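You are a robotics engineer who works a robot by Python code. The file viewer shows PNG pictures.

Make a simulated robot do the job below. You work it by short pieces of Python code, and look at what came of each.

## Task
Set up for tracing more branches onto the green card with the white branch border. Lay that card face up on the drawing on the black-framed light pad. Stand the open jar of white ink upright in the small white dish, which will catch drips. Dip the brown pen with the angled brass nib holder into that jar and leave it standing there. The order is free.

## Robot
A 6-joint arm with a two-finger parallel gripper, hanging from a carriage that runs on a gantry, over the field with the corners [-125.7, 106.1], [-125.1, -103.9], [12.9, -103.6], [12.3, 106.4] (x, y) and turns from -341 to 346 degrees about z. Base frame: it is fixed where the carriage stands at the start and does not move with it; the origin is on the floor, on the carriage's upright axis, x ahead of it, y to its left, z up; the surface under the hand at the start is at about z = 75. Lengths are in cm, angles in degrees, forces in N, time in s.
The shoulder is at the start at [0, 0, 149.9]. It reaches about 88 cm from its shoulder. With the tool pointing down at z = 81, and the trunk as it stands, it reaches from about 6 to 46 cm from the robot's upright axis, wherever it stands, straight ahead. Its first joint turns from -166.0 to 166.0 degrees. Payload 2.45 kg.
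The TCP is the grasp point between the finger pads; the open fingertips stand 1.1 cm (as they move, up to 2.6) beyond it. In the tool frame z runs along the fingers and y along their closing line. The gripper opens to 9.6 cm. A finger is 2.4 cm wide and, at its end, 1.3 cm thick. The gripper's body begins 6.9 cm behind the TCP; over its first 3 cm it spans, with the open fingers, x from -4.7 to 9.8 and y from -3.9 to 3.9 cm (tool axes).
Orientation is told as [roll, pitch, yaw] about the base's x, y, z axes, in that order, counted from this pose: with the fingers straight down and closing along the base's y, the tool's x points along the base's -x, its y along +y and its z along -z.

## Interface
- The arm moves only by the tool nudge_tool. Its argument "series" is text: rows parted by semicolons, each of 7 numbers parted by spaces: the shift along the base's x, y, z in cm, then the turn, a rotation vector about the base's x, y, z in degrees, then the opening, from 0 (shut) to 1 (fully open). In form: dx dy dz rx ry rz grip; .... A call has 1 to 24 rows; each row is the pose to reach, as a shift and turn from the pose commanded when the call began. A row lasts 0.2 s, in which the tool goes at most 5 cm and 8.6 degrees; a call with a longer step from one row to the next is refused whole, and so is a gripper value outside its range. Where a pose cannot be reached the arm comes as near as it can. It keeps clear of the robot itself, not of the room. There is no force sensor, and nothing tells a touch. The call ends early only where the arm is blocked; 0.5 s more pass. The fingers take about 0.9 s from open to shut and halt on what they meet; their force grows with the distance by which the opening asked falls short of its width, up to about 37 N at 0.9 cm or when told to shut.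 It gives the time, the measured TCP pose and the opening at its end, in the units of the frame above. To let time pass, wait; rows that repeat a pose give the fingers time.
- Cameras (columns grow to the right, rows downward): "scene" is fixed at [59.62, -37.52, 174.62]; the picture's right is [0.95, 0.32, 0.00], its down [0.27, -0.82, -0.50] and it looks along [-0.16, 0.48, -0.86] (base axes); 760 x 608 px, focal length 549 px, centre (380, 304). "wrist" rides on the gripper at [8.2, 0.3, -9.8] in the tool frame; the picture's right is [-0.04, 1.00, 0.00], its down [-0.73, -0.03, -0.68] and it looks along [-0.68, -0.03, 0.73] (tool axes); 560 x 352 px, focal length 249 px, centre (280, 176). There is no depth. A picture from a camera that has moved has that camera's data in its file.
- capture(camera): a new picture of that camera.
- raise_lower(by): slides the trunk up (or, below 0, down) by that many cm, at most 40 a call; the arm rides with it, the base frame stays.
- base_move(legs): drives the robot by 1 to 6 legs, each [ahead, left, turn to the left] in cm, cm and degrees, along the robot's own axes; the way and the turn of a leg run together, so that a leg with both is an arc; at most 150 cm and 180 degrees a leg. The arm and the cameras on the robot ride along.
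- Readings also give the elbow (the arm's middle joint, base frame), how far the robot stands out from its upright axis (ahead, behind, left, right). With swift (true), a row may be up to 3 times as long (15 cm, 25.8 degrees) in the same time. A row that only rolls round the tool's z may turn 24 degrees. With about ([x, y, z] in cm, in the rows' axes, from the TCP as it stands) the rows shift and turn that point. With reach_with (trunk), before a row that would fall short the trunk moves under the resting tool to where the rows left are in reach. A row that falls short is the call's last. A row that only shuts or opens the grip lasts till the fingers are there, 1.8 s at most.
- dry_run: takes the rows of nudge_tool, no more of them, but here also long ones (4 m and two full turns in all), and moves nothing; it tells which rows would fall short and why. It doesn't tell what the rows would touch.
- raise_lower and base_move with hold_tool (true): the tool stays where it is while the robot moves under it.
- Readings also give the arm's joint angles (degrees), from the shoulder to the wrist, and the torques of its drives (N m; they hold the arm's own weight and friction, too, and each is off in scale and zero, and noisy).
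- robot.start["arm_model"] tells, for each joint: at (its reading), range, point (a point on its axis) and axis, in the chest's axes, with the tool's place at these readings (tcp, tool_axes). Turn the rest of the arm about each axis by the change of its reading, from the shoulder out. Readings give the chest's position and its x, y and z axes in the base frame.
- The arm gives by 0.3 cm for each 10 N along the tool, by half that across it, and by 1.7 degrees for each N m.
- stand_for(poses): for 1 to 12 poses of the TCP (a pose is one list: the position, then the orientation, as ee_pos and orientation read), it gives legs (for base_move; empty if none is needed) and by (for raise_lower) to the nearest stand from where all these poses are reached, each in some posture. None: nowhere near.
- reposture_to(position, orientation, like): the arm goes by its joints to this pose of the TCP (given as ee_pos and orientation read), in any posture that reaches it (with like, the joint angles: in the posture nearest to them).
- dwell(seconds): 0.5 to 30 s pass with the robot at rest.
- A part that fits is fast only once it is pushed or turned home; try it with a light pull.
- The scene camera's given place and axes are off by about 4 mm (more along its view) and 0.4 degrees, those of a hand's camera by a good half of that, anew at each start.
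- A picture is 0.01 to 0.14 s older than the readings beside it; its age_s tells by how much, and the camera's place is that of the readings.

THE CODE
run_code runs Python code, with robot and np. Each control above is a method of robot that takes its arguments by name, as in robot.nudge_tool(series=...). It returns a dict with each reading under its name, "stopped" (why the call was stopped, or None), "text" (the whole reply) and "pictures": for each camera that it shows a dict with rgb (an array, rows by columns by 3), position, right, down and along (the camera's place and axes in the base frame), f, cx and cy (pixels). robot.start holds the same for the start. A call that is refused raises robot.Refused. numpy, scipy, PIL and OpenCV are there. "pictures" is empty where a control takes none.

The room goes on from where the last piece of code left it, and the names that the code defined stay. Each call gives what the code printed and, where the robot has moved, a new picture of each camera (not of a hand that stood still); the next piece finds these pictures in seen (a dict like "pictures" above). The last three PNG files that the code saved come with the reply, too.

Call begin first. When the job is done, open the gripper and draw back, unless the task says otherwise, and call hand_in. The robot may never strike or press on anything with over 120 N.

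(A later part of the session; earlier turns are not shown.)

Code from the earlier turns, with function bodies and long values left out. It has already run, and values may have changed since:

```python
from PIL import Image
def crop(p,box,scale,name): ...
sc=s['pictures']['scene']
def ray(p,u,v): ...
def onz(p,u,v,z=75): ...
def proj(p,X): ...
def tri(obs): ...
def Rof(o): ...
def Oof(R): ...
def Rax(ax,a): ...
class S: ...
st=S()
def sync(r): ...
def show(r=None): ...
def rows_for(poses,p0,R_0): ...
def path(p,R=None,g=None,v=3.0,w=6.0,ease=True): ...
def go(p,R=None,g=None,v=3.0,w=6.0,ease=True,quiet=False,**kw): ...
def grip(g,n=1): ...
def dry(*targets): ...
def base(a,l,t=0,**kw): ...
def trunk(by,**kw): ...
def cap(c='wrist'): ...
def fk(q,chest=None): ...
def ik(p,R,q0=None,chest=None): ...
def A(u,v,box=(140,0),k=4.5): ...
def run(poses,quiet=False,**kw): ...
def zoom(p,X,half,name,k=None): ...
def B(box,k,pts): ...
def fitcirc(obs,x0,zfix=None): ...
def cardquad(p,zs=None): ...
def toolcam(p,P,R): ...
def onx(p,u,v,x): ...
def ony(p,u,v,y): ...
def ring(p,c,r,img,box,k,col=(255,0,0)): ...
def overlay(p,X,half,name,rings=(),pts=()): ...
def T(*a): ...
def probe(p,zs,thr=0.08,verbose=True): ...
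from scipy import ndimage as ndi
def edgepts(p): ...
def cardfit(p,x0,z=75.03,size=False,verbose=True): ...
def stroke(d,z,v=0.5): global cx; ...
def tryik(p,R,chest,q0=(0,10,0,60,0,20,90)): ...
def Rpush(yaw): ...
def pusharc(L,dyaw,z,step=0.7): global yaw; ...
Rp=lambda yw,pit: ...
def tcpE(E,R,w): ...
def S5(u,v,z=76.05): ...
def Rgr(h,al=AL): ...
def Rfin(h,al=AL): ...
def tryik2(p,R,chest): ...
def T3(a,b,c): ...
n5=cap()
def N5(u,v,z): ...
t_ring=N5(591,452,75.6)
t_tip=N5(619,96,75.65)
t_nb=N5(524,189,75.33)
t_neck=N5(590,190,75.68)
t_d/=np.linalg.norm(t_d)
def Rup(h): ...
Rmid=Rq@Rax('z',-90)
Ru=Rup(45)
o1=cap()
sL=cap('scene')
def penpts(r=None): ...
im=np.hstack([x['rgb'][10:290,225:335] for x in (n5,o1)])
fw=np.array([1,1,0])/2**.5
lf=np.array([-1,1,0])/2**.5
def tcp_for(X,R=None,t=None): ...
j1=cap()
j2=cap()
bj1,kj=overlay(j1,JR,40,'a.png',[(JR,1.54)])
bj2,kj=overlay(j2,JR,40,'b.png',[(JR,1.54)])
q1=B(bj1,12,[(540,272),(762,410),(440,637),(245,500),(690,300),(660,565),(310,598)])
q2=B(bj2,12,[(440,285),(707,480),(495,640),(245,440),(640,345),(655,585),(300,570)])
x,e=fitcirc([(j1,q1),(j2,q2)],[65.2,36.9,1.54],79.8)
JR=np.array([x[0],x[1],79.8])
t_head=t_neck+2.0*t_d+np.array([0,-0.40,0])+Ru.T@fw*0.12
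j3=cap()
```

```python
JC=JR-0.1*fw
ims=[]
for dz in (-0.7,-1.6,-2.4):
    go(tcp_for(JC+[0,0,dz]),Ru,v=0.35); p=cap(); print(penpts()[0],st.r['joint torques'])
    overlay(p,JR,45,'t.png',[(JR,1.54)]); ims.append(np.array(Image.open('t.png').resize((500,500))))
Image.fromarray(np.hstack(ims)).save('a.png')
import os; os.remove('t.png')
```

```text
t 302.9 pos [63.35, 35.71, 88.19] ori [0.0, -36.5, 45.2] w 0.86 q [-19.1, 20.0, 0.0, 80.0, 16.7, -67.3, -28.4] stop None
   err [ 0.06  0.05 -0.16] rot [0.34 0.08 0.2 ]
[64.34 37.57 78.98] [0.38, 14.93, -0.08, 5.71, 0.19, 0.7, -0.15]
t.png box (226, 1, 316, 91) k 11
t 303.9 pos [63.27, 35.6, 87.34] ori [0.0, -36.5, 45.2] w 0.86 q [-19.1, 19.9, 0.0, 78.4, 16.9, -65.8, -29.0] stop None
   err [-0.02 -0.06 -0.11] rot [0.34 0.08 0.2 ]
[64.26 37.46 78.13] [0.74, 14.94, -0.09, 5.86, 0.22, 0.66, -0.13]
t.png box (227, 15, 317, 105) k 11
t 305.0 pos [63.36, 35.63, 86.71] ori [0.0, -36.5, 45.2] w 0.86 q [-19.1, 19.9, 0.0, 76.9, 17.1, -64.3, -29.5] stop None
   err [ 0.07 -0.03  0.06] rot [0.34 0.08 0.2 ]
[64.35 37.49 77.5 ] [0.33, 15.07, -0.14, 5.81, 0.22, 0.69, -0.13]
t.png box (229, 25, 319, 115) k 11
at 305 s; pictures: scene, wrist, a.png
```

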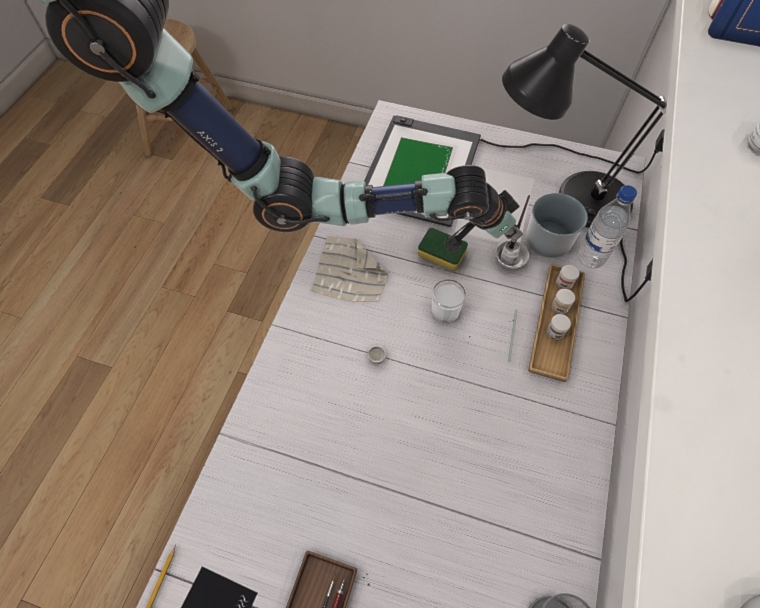

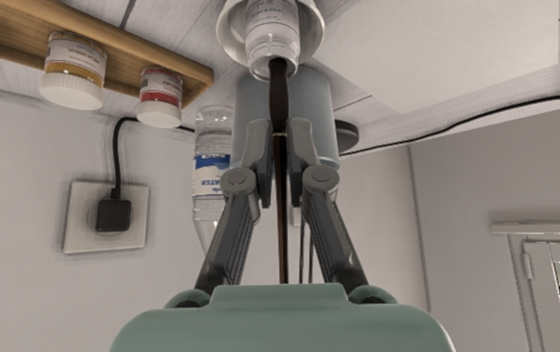

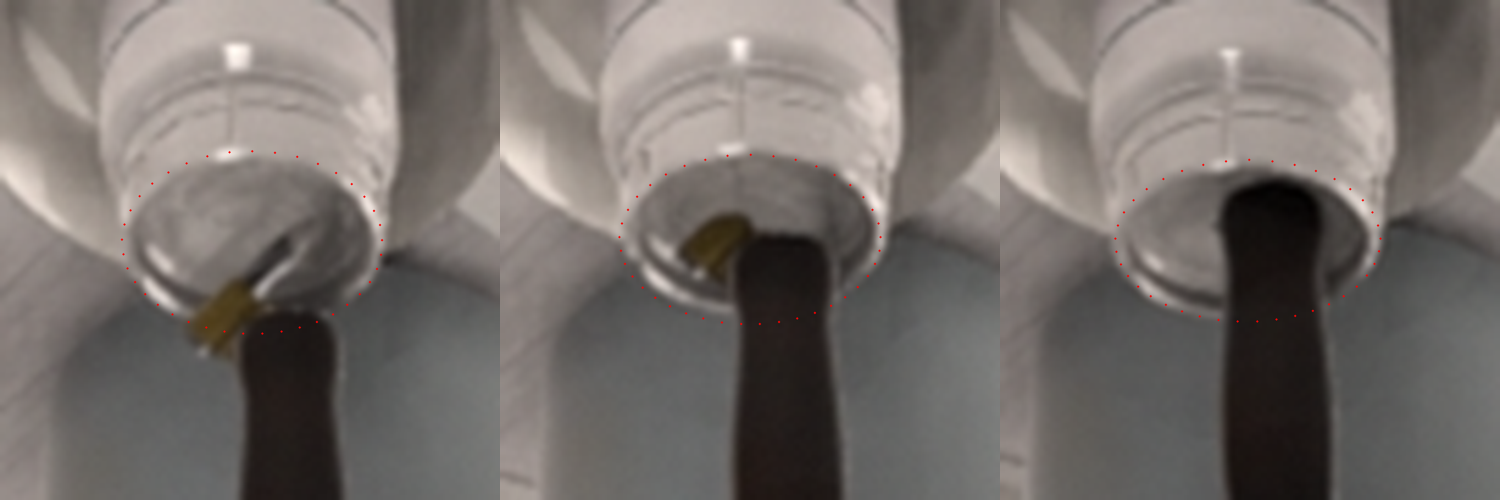

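```python
Rl_=Rax(fw,10)@Ru
tipT=JC+1.0*lf; tipT[2]=76.55
go(tcp_for(tipT+[0,0,0.4],Rl_,t_tip),Rl_,v=0.3,w=1.5)
for dz in (0.15,0):
    go(tcp_for(tipT+[0,0,dz],Rl_,t_tip),Rl_,ease=False); print(penpts()[:3],st.r['joint torques'])
p=cap(); overlay(p,JR+[0,0,1],70,'a.png',[(JR,1.54)],pts=penpts()[:4])
```

```text
t 307.2 pos [64.61, 34.6, 85.9] ori [12.2, -35.6, 37.9] w 0.86 q [-14.3, 24.3, 0.0, 68.2, 27.6, -66.4, -33.2] stop None
   err [ 0.17  0.   -0.04] rot [0.07 0.2  0.09]
t 307.8 pos [64.5, 34.56, 85.69] ori [12.2, -35.7, 37.9] w 0.86 q [-14.2, 24.4, 0.0, 67.8, 27.8, -66.1, -33.5] stop None
   err [ 0.06 -0.04  0.  ] rot [0.13 0.12 0.09]
[array([64.36, 37.51, 76.71]), array([66.03, 36.26, 78.01]), array([64.96, 36.82, 78.55])] [0.53, 16.48, -0.12, 5.77, 0.38, 0.46, -0.12]
t 308.4 pos [64.46, 34.39, 85.55] ori [12.1, -35.7, 38.0] w 0.86 q [-14.2, 24.2, 0.0, 67.8, 27.8, -66.0, -33.6] stop None
   err [ 0.02 -0.21  0.01] rot [0.07 0.07 0.13]
[array([64.33, 37.33, 76.57]), array([65.99, 36.08, 77.87]), array([64.92, 36.64, 78.41])] [0.41, 15.96, -0.14, 5.8, 0.38, 0.56, -0.12]
a.png box (215, 28, 355, 168) k 7
at 308 s; pictures: scene, wrist, a.png
```

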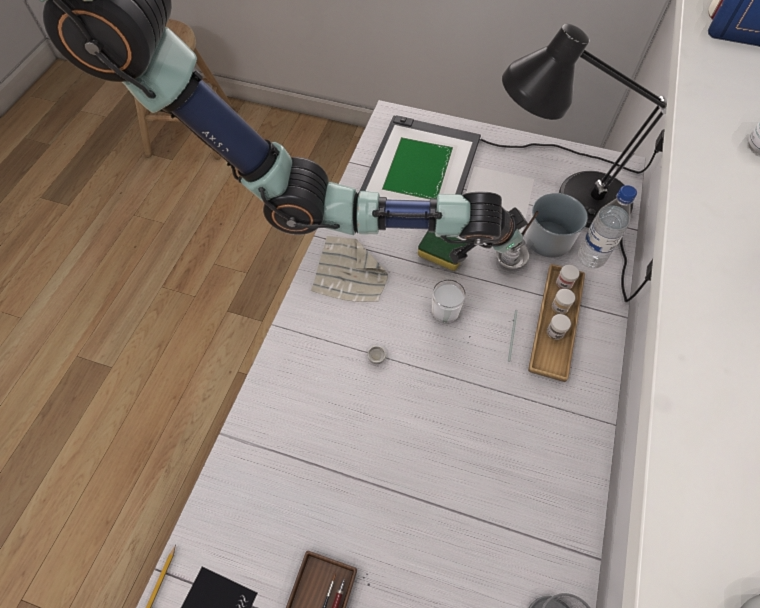

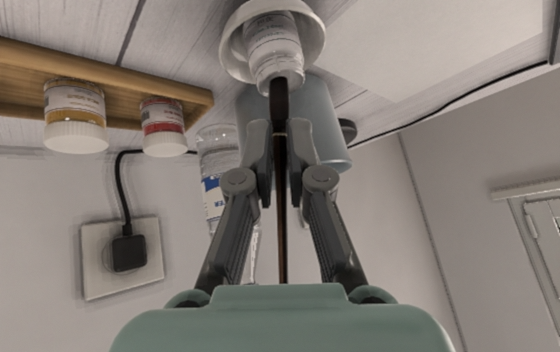

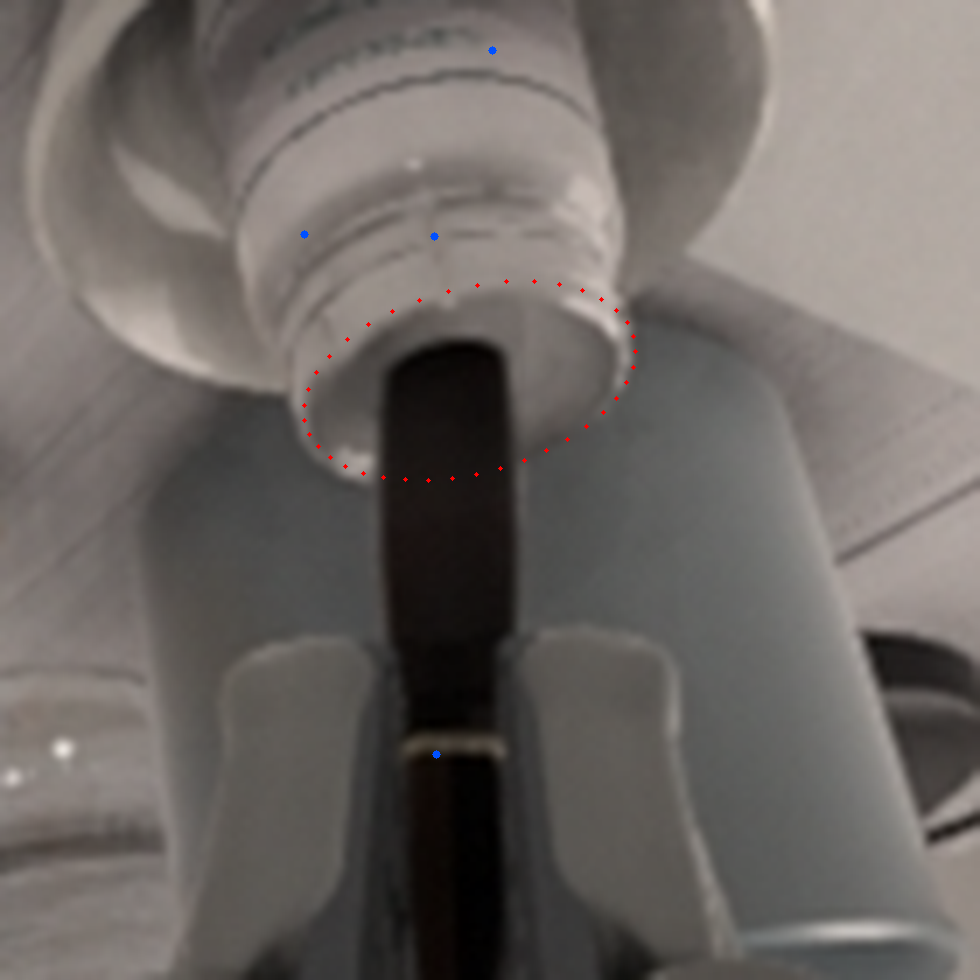

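```python
go(tcp_for(tipT+[0,0,-0.15],Rl_,t_tip),Rl_,ease=False); print(penpts()[0],st.r['joint torques'])
ims=[]
for gs in ([0.07,0.12],[0.16,0.2],[0.24,0.28,0.32]):
    run([(st.p,st.R,g) for g in gs]+[(st.p,st.R,gs[-1])]); ims.append(cap()['rgb'][0:290,200:360])
crop(np.hstack(ims),(0,0,480,290),3,'a.png')
crop(cap('scene'),(460,180,590,290),7,'b.png')
```

```text
t 308.9 pos [64.44, 34.46, 85.32] ori [12.1, -35.7, 38.0] w 0.86 q [-14.2, 24.4, 0.0, 67.2, 27.8, -65.7, -33.8] stop None
   err [ 0.   -0.14 -0.07] rot [0.07 0.07 0.13]
[64.31 37.4  76.34] [0.31, 16.0, -0.05, 5.3, 0.38, 0.53, -0.15]
t 309.7 pos [64.43, 34.45, 85.29] ori [12.1, -35.7, 38.0] w 1.09 q [-14.2, 24.4, 0.0, 67.2, 27.8, -65.6, -33.8] stop None
   err [-0.01 -0.15 -0.1 ] rot [0.07 0.07 0.13]
t 310.9 pos [64.43, 34.45, 85.29] ori [12.1, -35.7, 38.0] w 1.87 q [-14.2, 24.4, 0.0, 67.2, 27.9, -65.6, -33.8] stop None
   err [-0.01 -0.15 -0.1 ] rot [0.07 0.07 0.13]
t 312.1 pos [64.43, 34.45, 85.28] ori [12.2, -35.7, 38.0] w 3.03 q [-14.2, 24.4, 0.0, 67.2, 27.9, -65.6, -33.8] stop None
   err [-0.01 -0.15 -0.11] rot [0.13 0.12 0.19]
at 312 s; pictures: scene, wrist, a.png, b.png
```

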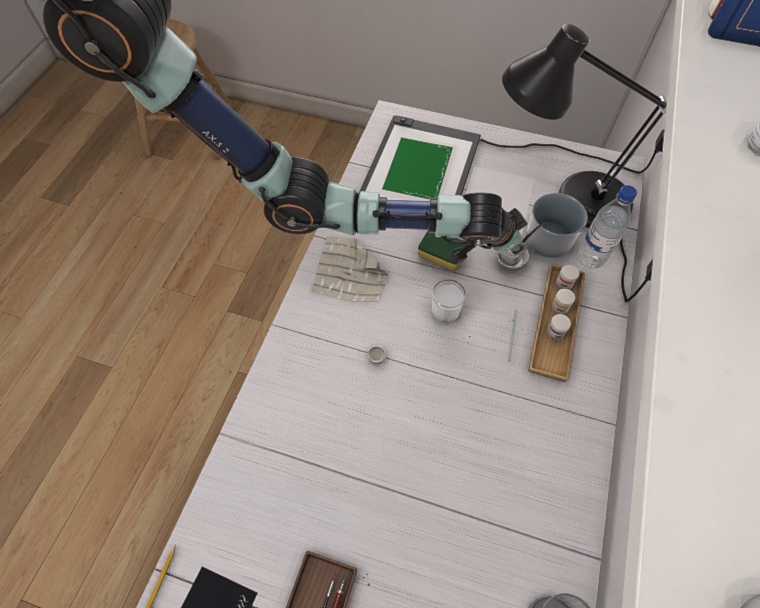

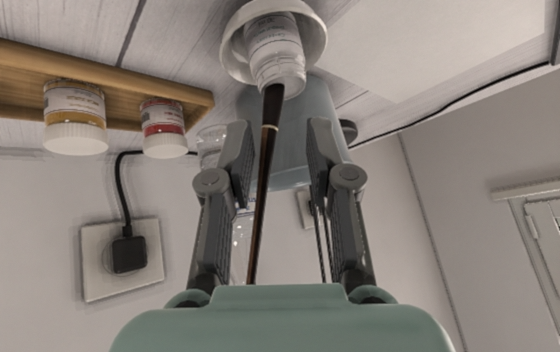

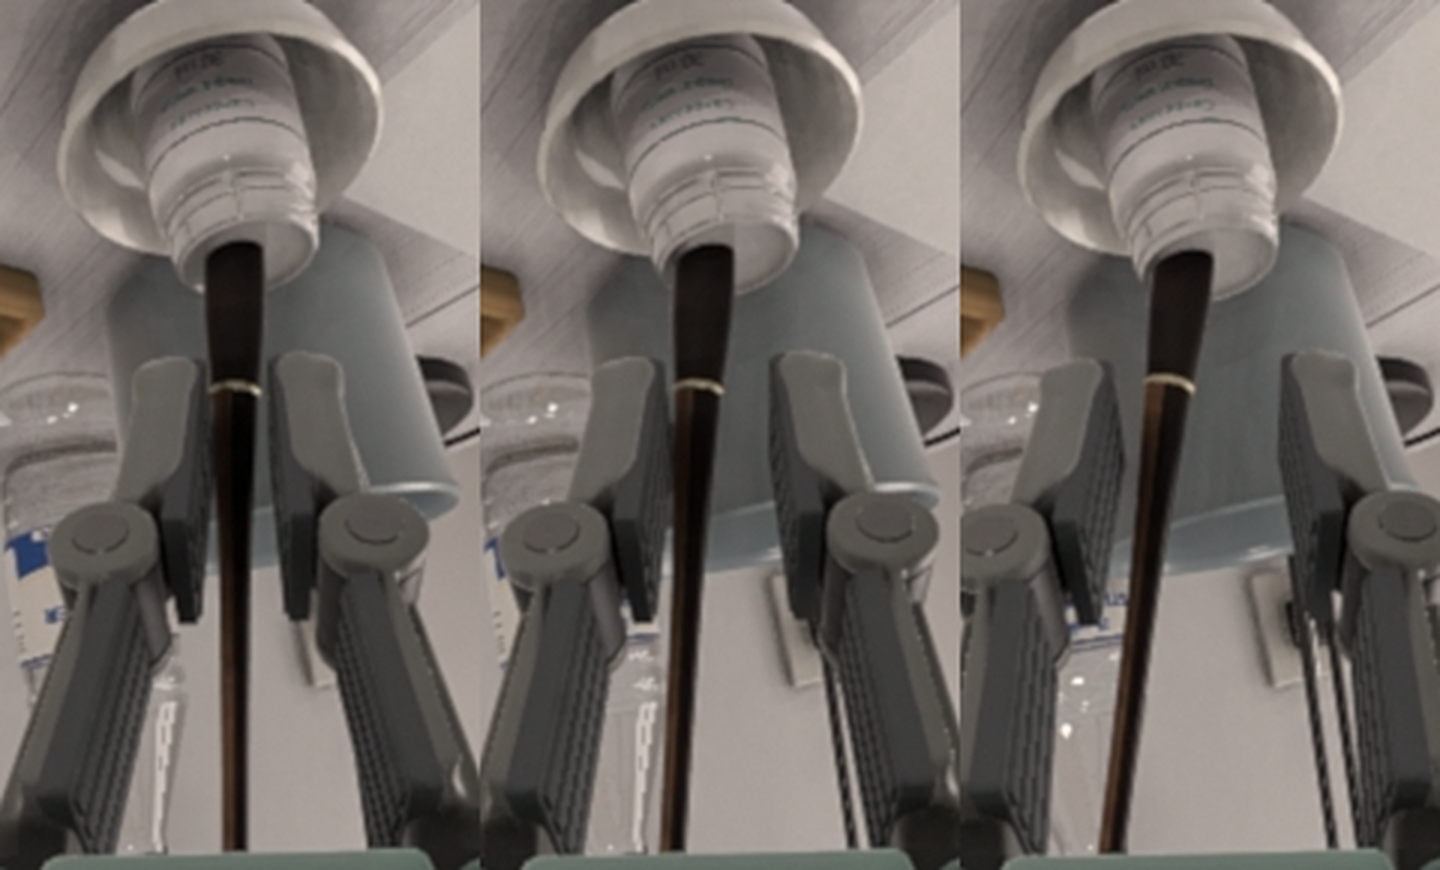

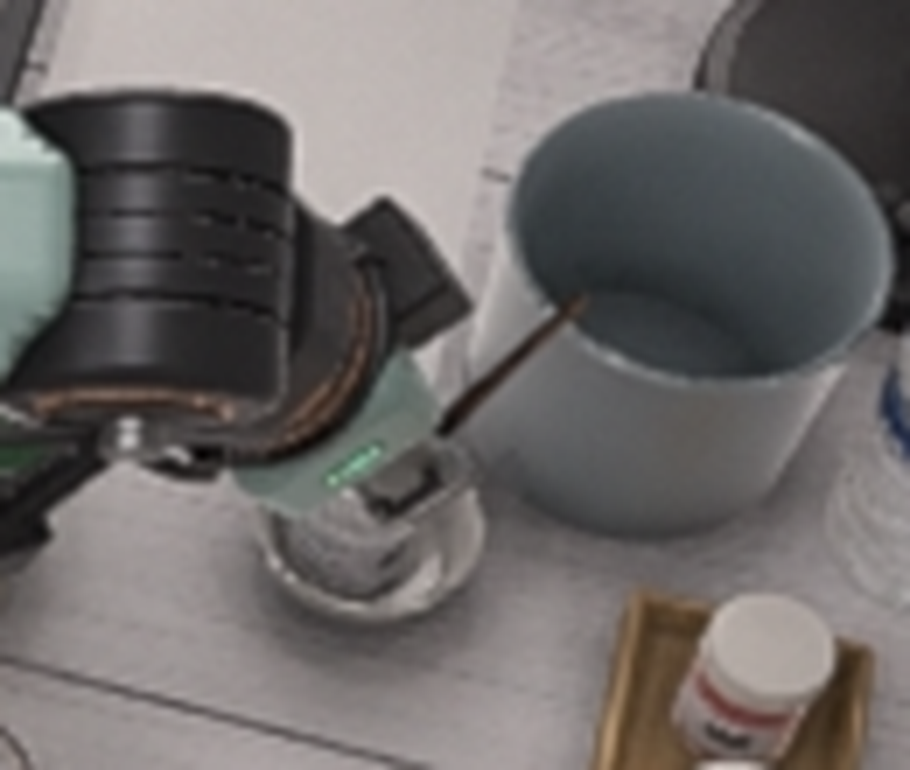

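```python
run([(st.p,st.R,g) for g in (0.4,0.5,0.6,0.7,0.7)])
go(st.p-5*fw+[0,0,2.0],v=0.7)
f0=cap()
go(st.p-5*fw+[0,0,3.0],Ru,v=1.2,g=1.0)
f1=cap()
robot.dwell(seconds=5)
f2=cap(); sM=cap('scene')
crop(np.hstack([f1['rgb'][0:290,170:390],f2['rgb'][0:290,170:390]]),(0,0,440,290),3.2,'a.png')
crop(sM,(460,180,590,290),7,'b.png')
```

```text
t 314.1 pos [64.42, 34.45, 85.27] ori [12.2, -35.6, 38.0] w 6.71 q [-14.2, 24.4, 0.0, 67.2, 27.9, -65.6, -33.8] stop None
   err [-0.02 -0.15 -0.12] rot [0.07 0.2  0.19]
t 316.6 pos [60.97, 31.02, 87.33] ori [12.2, -35.6, 38.0] w 6.71 q [-10.9, 16.6, 0.0, 82.8, 27.9, -74.1, -33.0] stop None
   err [ 0.07 -0.04 -0.06] rot [0.07 0.2  0.19]
t 318.4 pos [57.37, 27.51, 90.38] ori [-0.5, -36.3, 45.3] w 9.61 q [-10.6, 7.6, 0.0, 101.2, 19.8, -78.2, -33.6] stop None
   err [ 0.   -0.02 -0.01] rot [-0.09 -0.07  0.01]
at 323 s; pictures: scene, wrist, a.png, b.png
```

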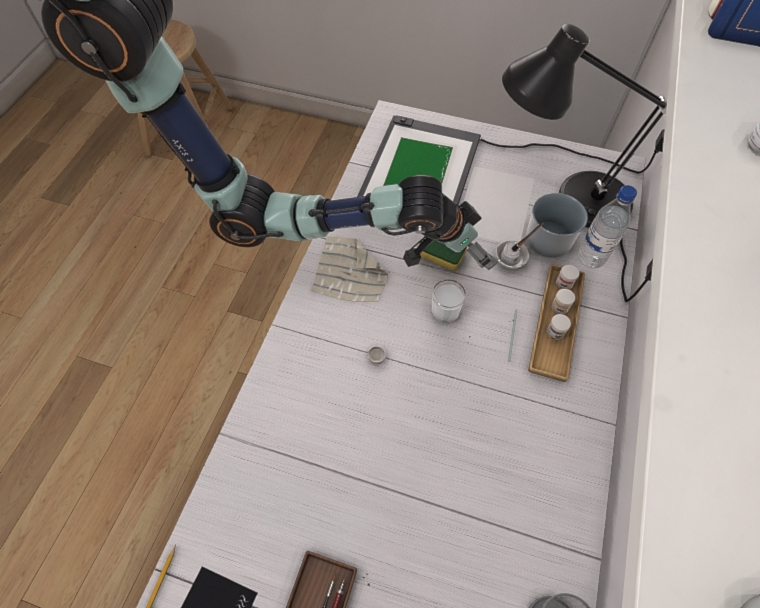

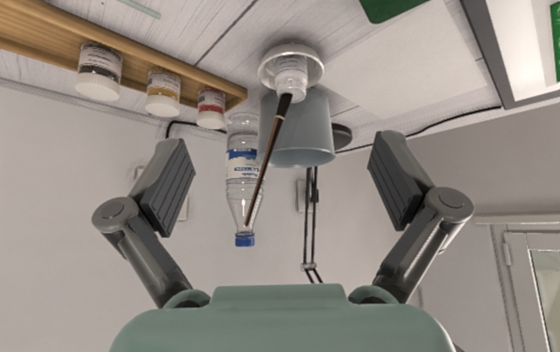

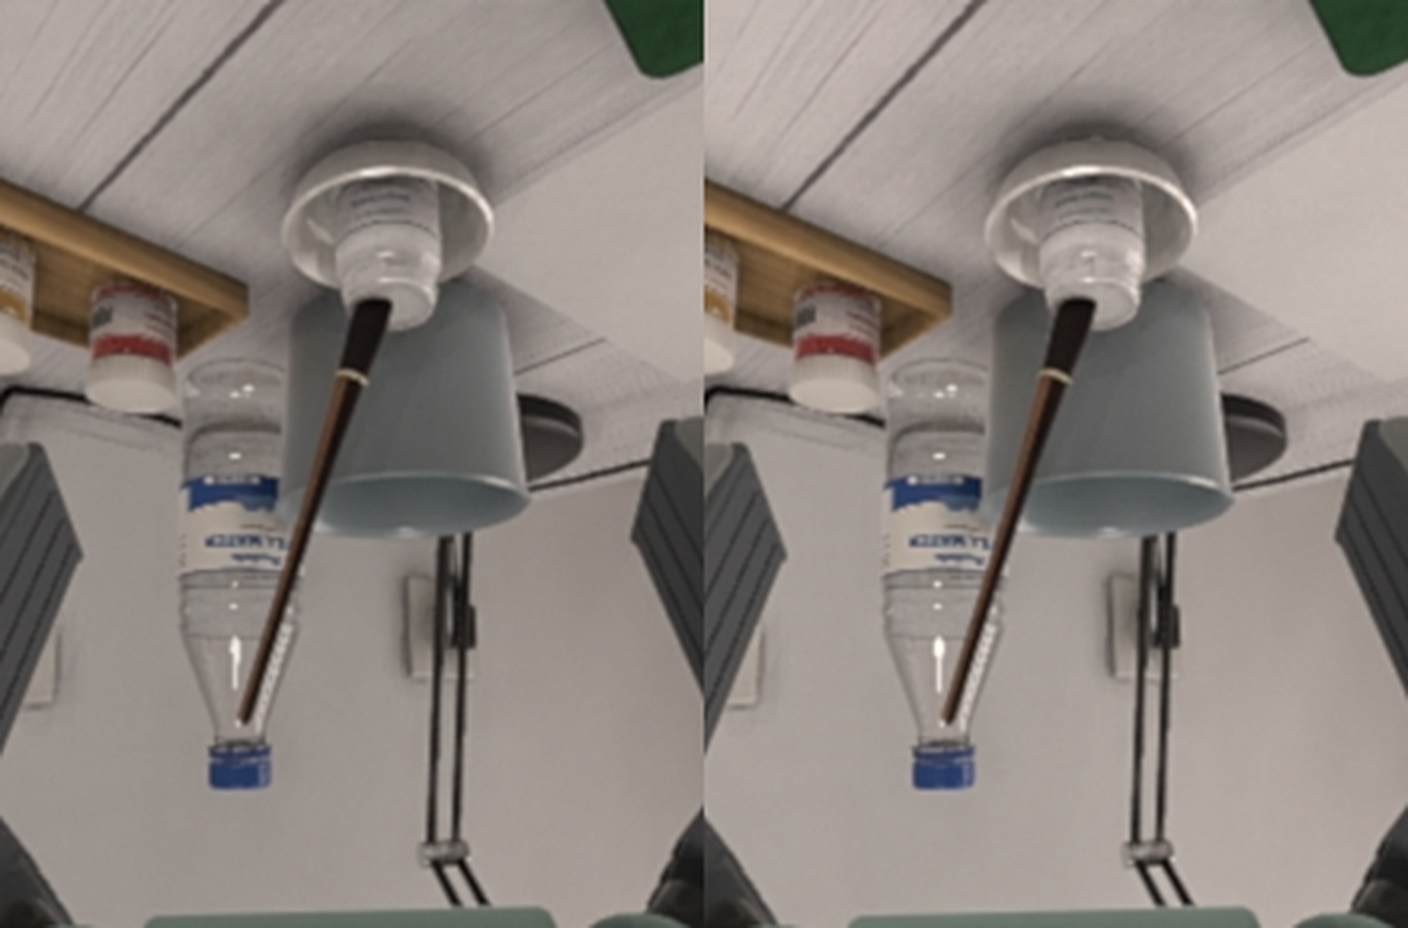

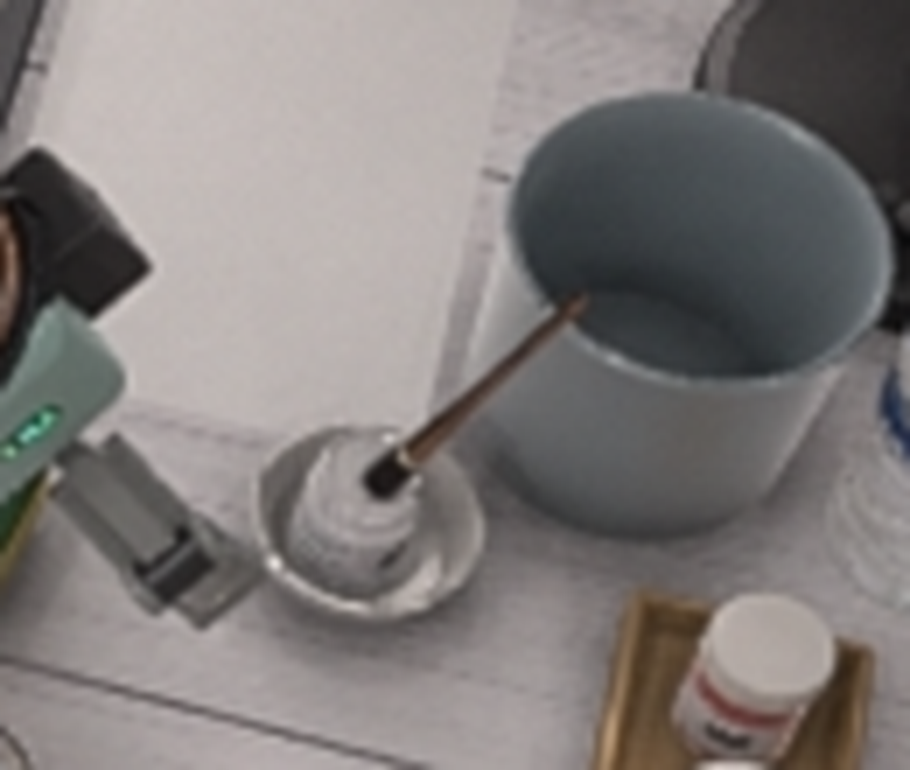

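```python
X,e=tri([(f2,170+(948-704)/3.2,724/3.2),(sM,460+585/7,180+298/7)]); Y,e2=tri([(f2,170+(1055-704)/3.2,376/3.2),(sM,460+404/7,180+460/7)])
print('tail',X,'ring',Y,'lean',np.degrees(np.arccos((X-Y)[2]/np.linalg.norm(X-Y))))
go([52,22,97],Ru,v=2)
trunk(9)
go([48,22,101],Rof([0,0,0]),v=2)
base(-20,33)
g1=cap(); cardfit(g1,[38.7,55.8,92.5],z=76.1)
base(-18,0)
robot.dwell(seconds=3)
sN=cap('scene')
cardfit(sN,[38.7,55.8,92.5],z=76.1)
crop(g1,(0,0,560,352),2.2,'a.png')
df=np.abs(ndi.gaussian_filter(sN['rgb'].astype(float),(1,1,0))-ndi.gaussian_filter(sc['rgb'].astype(float),(1,1,0))).max(2)
Image.fromarray(np.clip(df*4,0,255).astype(np.uint8)).save('b.png')
crop(sN,(330,90,660,390),3.3,'c.png')
```

```text
tail [68.28 33.36 93.67] ring [65.38 35.22 82.87] lean 17.706961597988656
t 325.2 pos [52.1, 21.99, 96.92] ori [-0.5, -36.3, 45.3] w 9.61 q [-2.6, 2.0, 0.0, 121.2, 23.5, -94.2, -35.0] stop None
   err [ 0.1  -0.01 -0.08] rot [-0.09 -0.07  0.01]
t 326.8 pos [52.08, 21.79, 105.85] ori [-0.4, -36.3, 45.3] w 9.61 q [-2.6, 2.0, 0.0, 121.0, 23.6, -94.2, -35.1] stop None
[10.36, 11.56, 145.39]
STOPPED t: 329.3
ee_pos: [48.61, 22.1, 101.56]
orientation: [2.1, -5.4, 6.1]
grip_width: 9.61
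joint angles: [-15.3, 9.6, 0.0, 111.2, 1.3, -115.1, 9.3]
joint torques: [0.86, 10.33, -0.05, 4.87, 0.01, 0.22, -0.15]
elbow: [19.47, 13.7, 111.15]
out of reach, approached as far as the arm can: row 11 (row 11: joint 5 at its end (1 is at the shoulder); short by 0.4 cm and 5.0 degrees)
joints allow a turn about the tool's z of: [160.0, -180.0]
trunk travel left (down, up): [-40.9, 19.3]
robot x, y, heading: [9.93, 11.2, -0.4]
stands out: [42.3, 9.4, 17.7, 9.4]
chest position: [10.37, 11.57, 145.39]
chest axes: [[1.0, -0.0065, 0.0], [0.0065, 1.0, 0.0], [0.0, 0.0, 1.0]]
Traceback (most recent call last):
  File "code60", line 6, in <module>
    go([48,22,101],Rof([0,0,0]),v=2)
    ~~^^^^^^^^^^^^^^^^^^^^^^^^^^^^^^
  File "code3", line 41, in go
    def go(p,R=None,g=None,v=3.0,w=6.0,ease=True,quiet=False,**kw): return run(path(p,R,g,v,w,ease),quiet=quiet,**kw)
                                                                           ~~~^^^^^^^^^^^^^^^^^^^^^^^^^^^^^^^^^^^^^^^
  File "code8", line 8, in run
    print('STOPPED',r['text']); sync(r); raise RuntimeError('stopped')
                                         ^^^^^^^^^^^^^^^^^^^^^^^^^^^^^
RuntimeError: stopped
at 329 s; pictures: scene, wrist
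```

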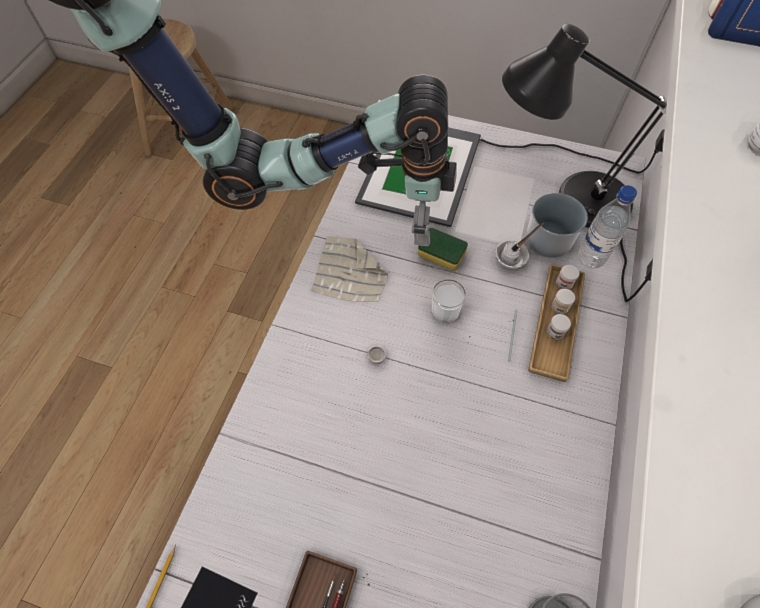

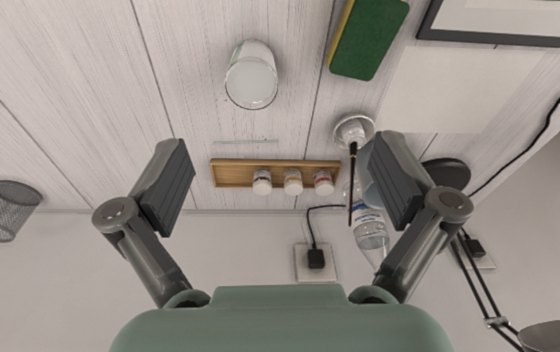

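```python
base(-20,0)
base(0,33)
g1=cap(); cardfit(g1,[38.7,55.8,92.5],z=76.1)
base(-20,0)
robot.dwell(seconds=3)
sN=cap('scene')
cardfit(sN,[38.7,55.8,92.5],z=76.1)
crop(g1,(0,0,560,352),2.2,'a.png')
df=np.abs(ndi.gaussian_filter(sN['rgb'].astype(float),(1,1,0))-ndi.gaussian_filter(sc['rgb'].astype(float),(1,1,0))).max(2)
Image.fromarray(np.clip(df*4,0,255).astype(np.uint8)).save('b.png')
crop(sN,(330,90,660,390),3.3,'c.png')
```

```text
t 331.1 pos [28.61, 22.24, 101.8] ori [2.1, -5.5, 6.1] w 9.61 q [-15.2, 9.6, 0.0, 111.2, 1.4, -115.1, 9.2] stop None
[-9.61, 11.52, -0.5] [-9.6, 11.62, 145.56]
t 333.3 pos [29.05, 54.84, 101.66] ori [2.1, -5.4, 6.0] w 9.61 q [-15.2, 9.6, 0.0, 111.2, 1.4, -115.1, 9.2] stop None
[-9.13, 44.11, -0.7] [-9.15, 44.35, 145.58]
card [38.53 56.21 92.26] n [30 30 30 24] med 0.061
t 335.1 pos [9.05, 55.05, 101.53] ori [2.1, -5.5, 6.0] w 9.61 q [-15.2, 9.6, 0.0, 111.2, 1.4, -115.1, 9.2] stop None
[-29.19, 44.43, -0.7] [-29.16, 44.54, 145.42]
card [38.39 56.1  92.49] n [ 0  0 24  6] med 0.013
at 338 s; pictures: scene, wrist, a.png, b.png, c.png
```

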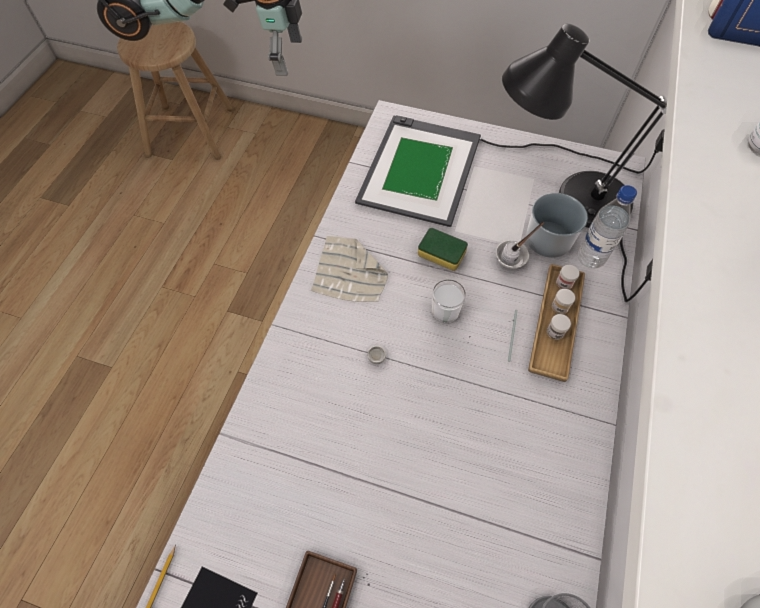

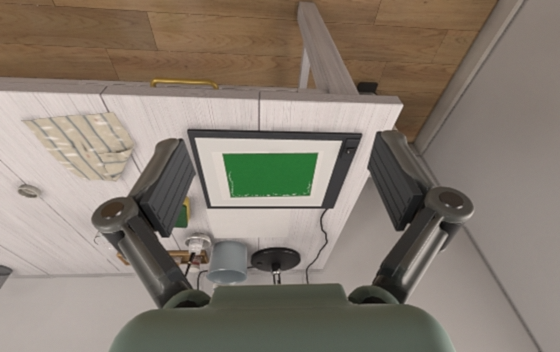

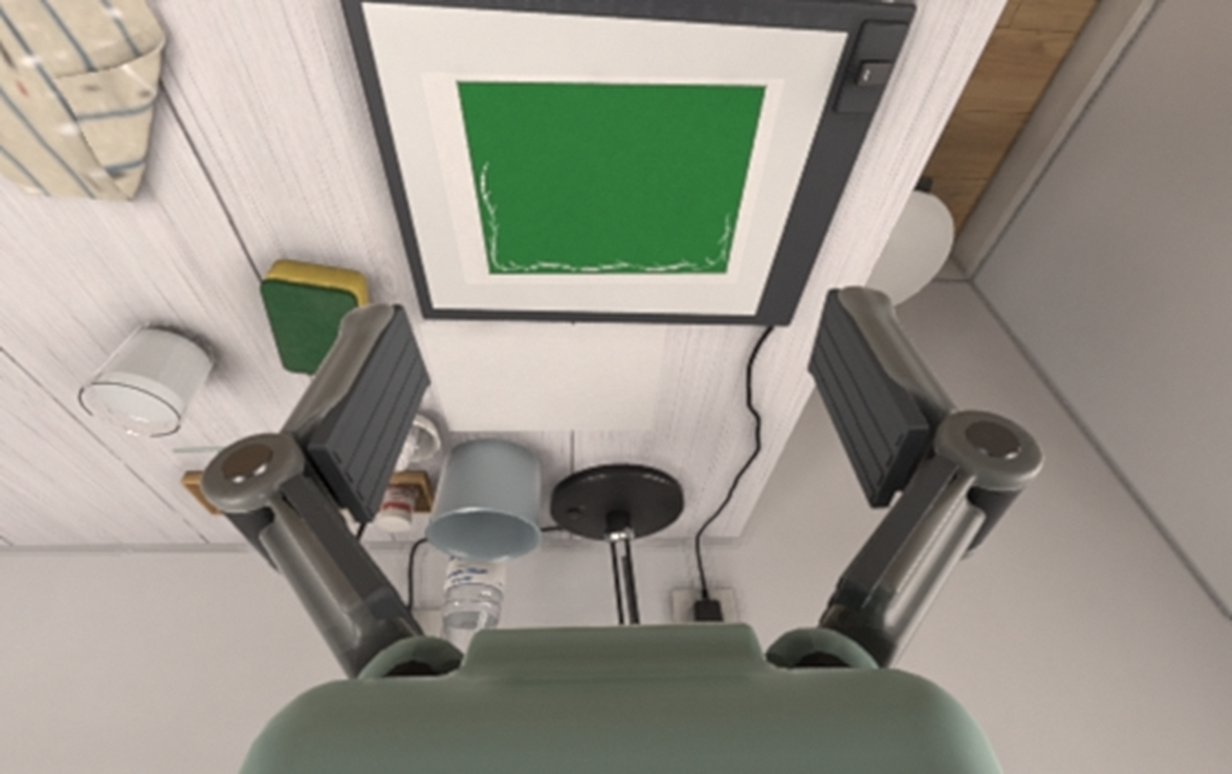

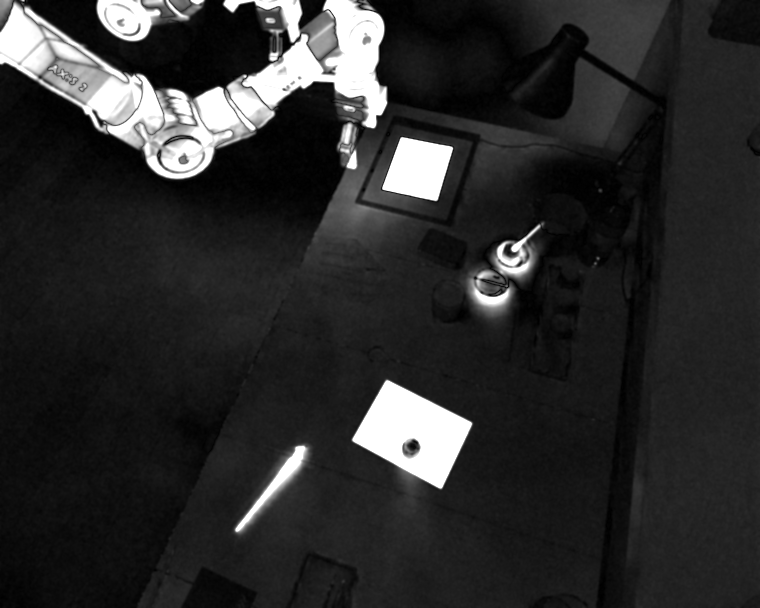

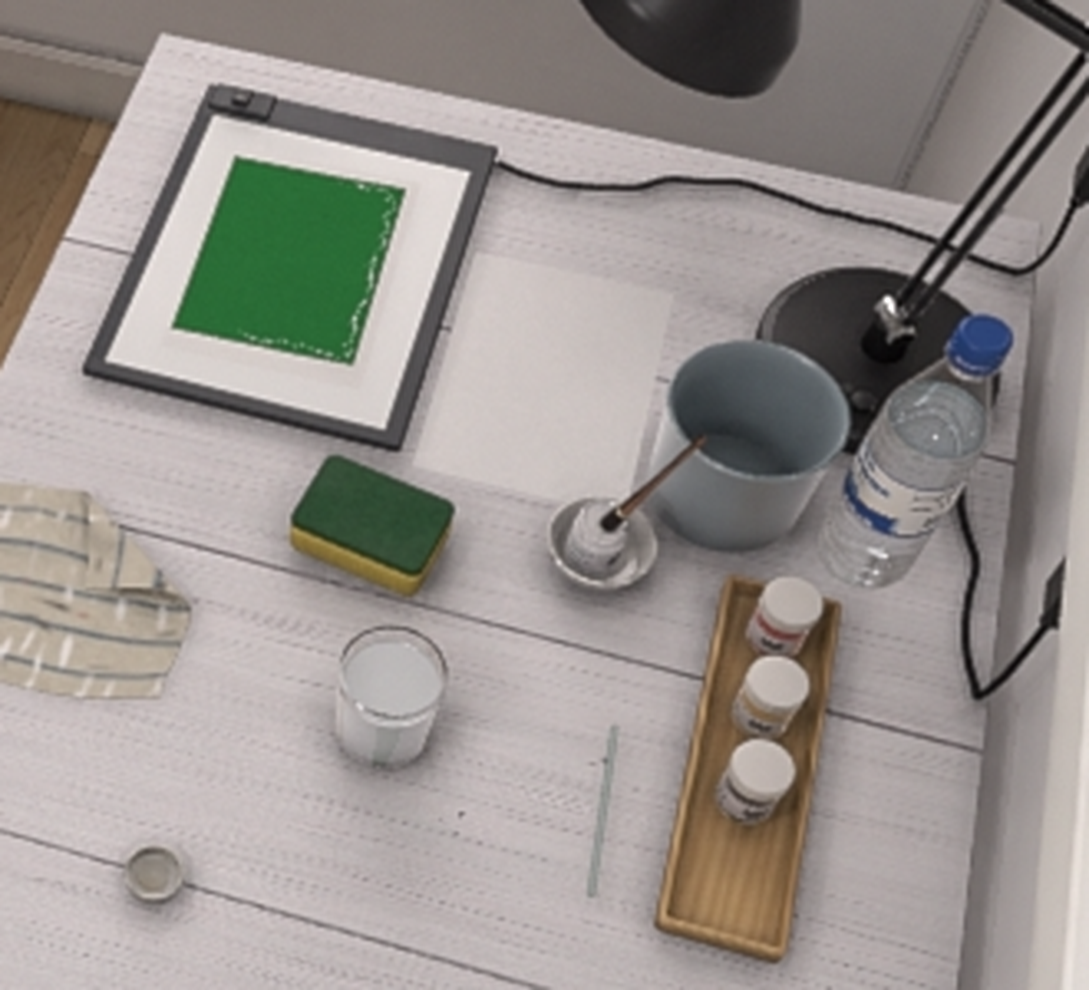

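Request:
hand_in()

```text
Handed in.
```

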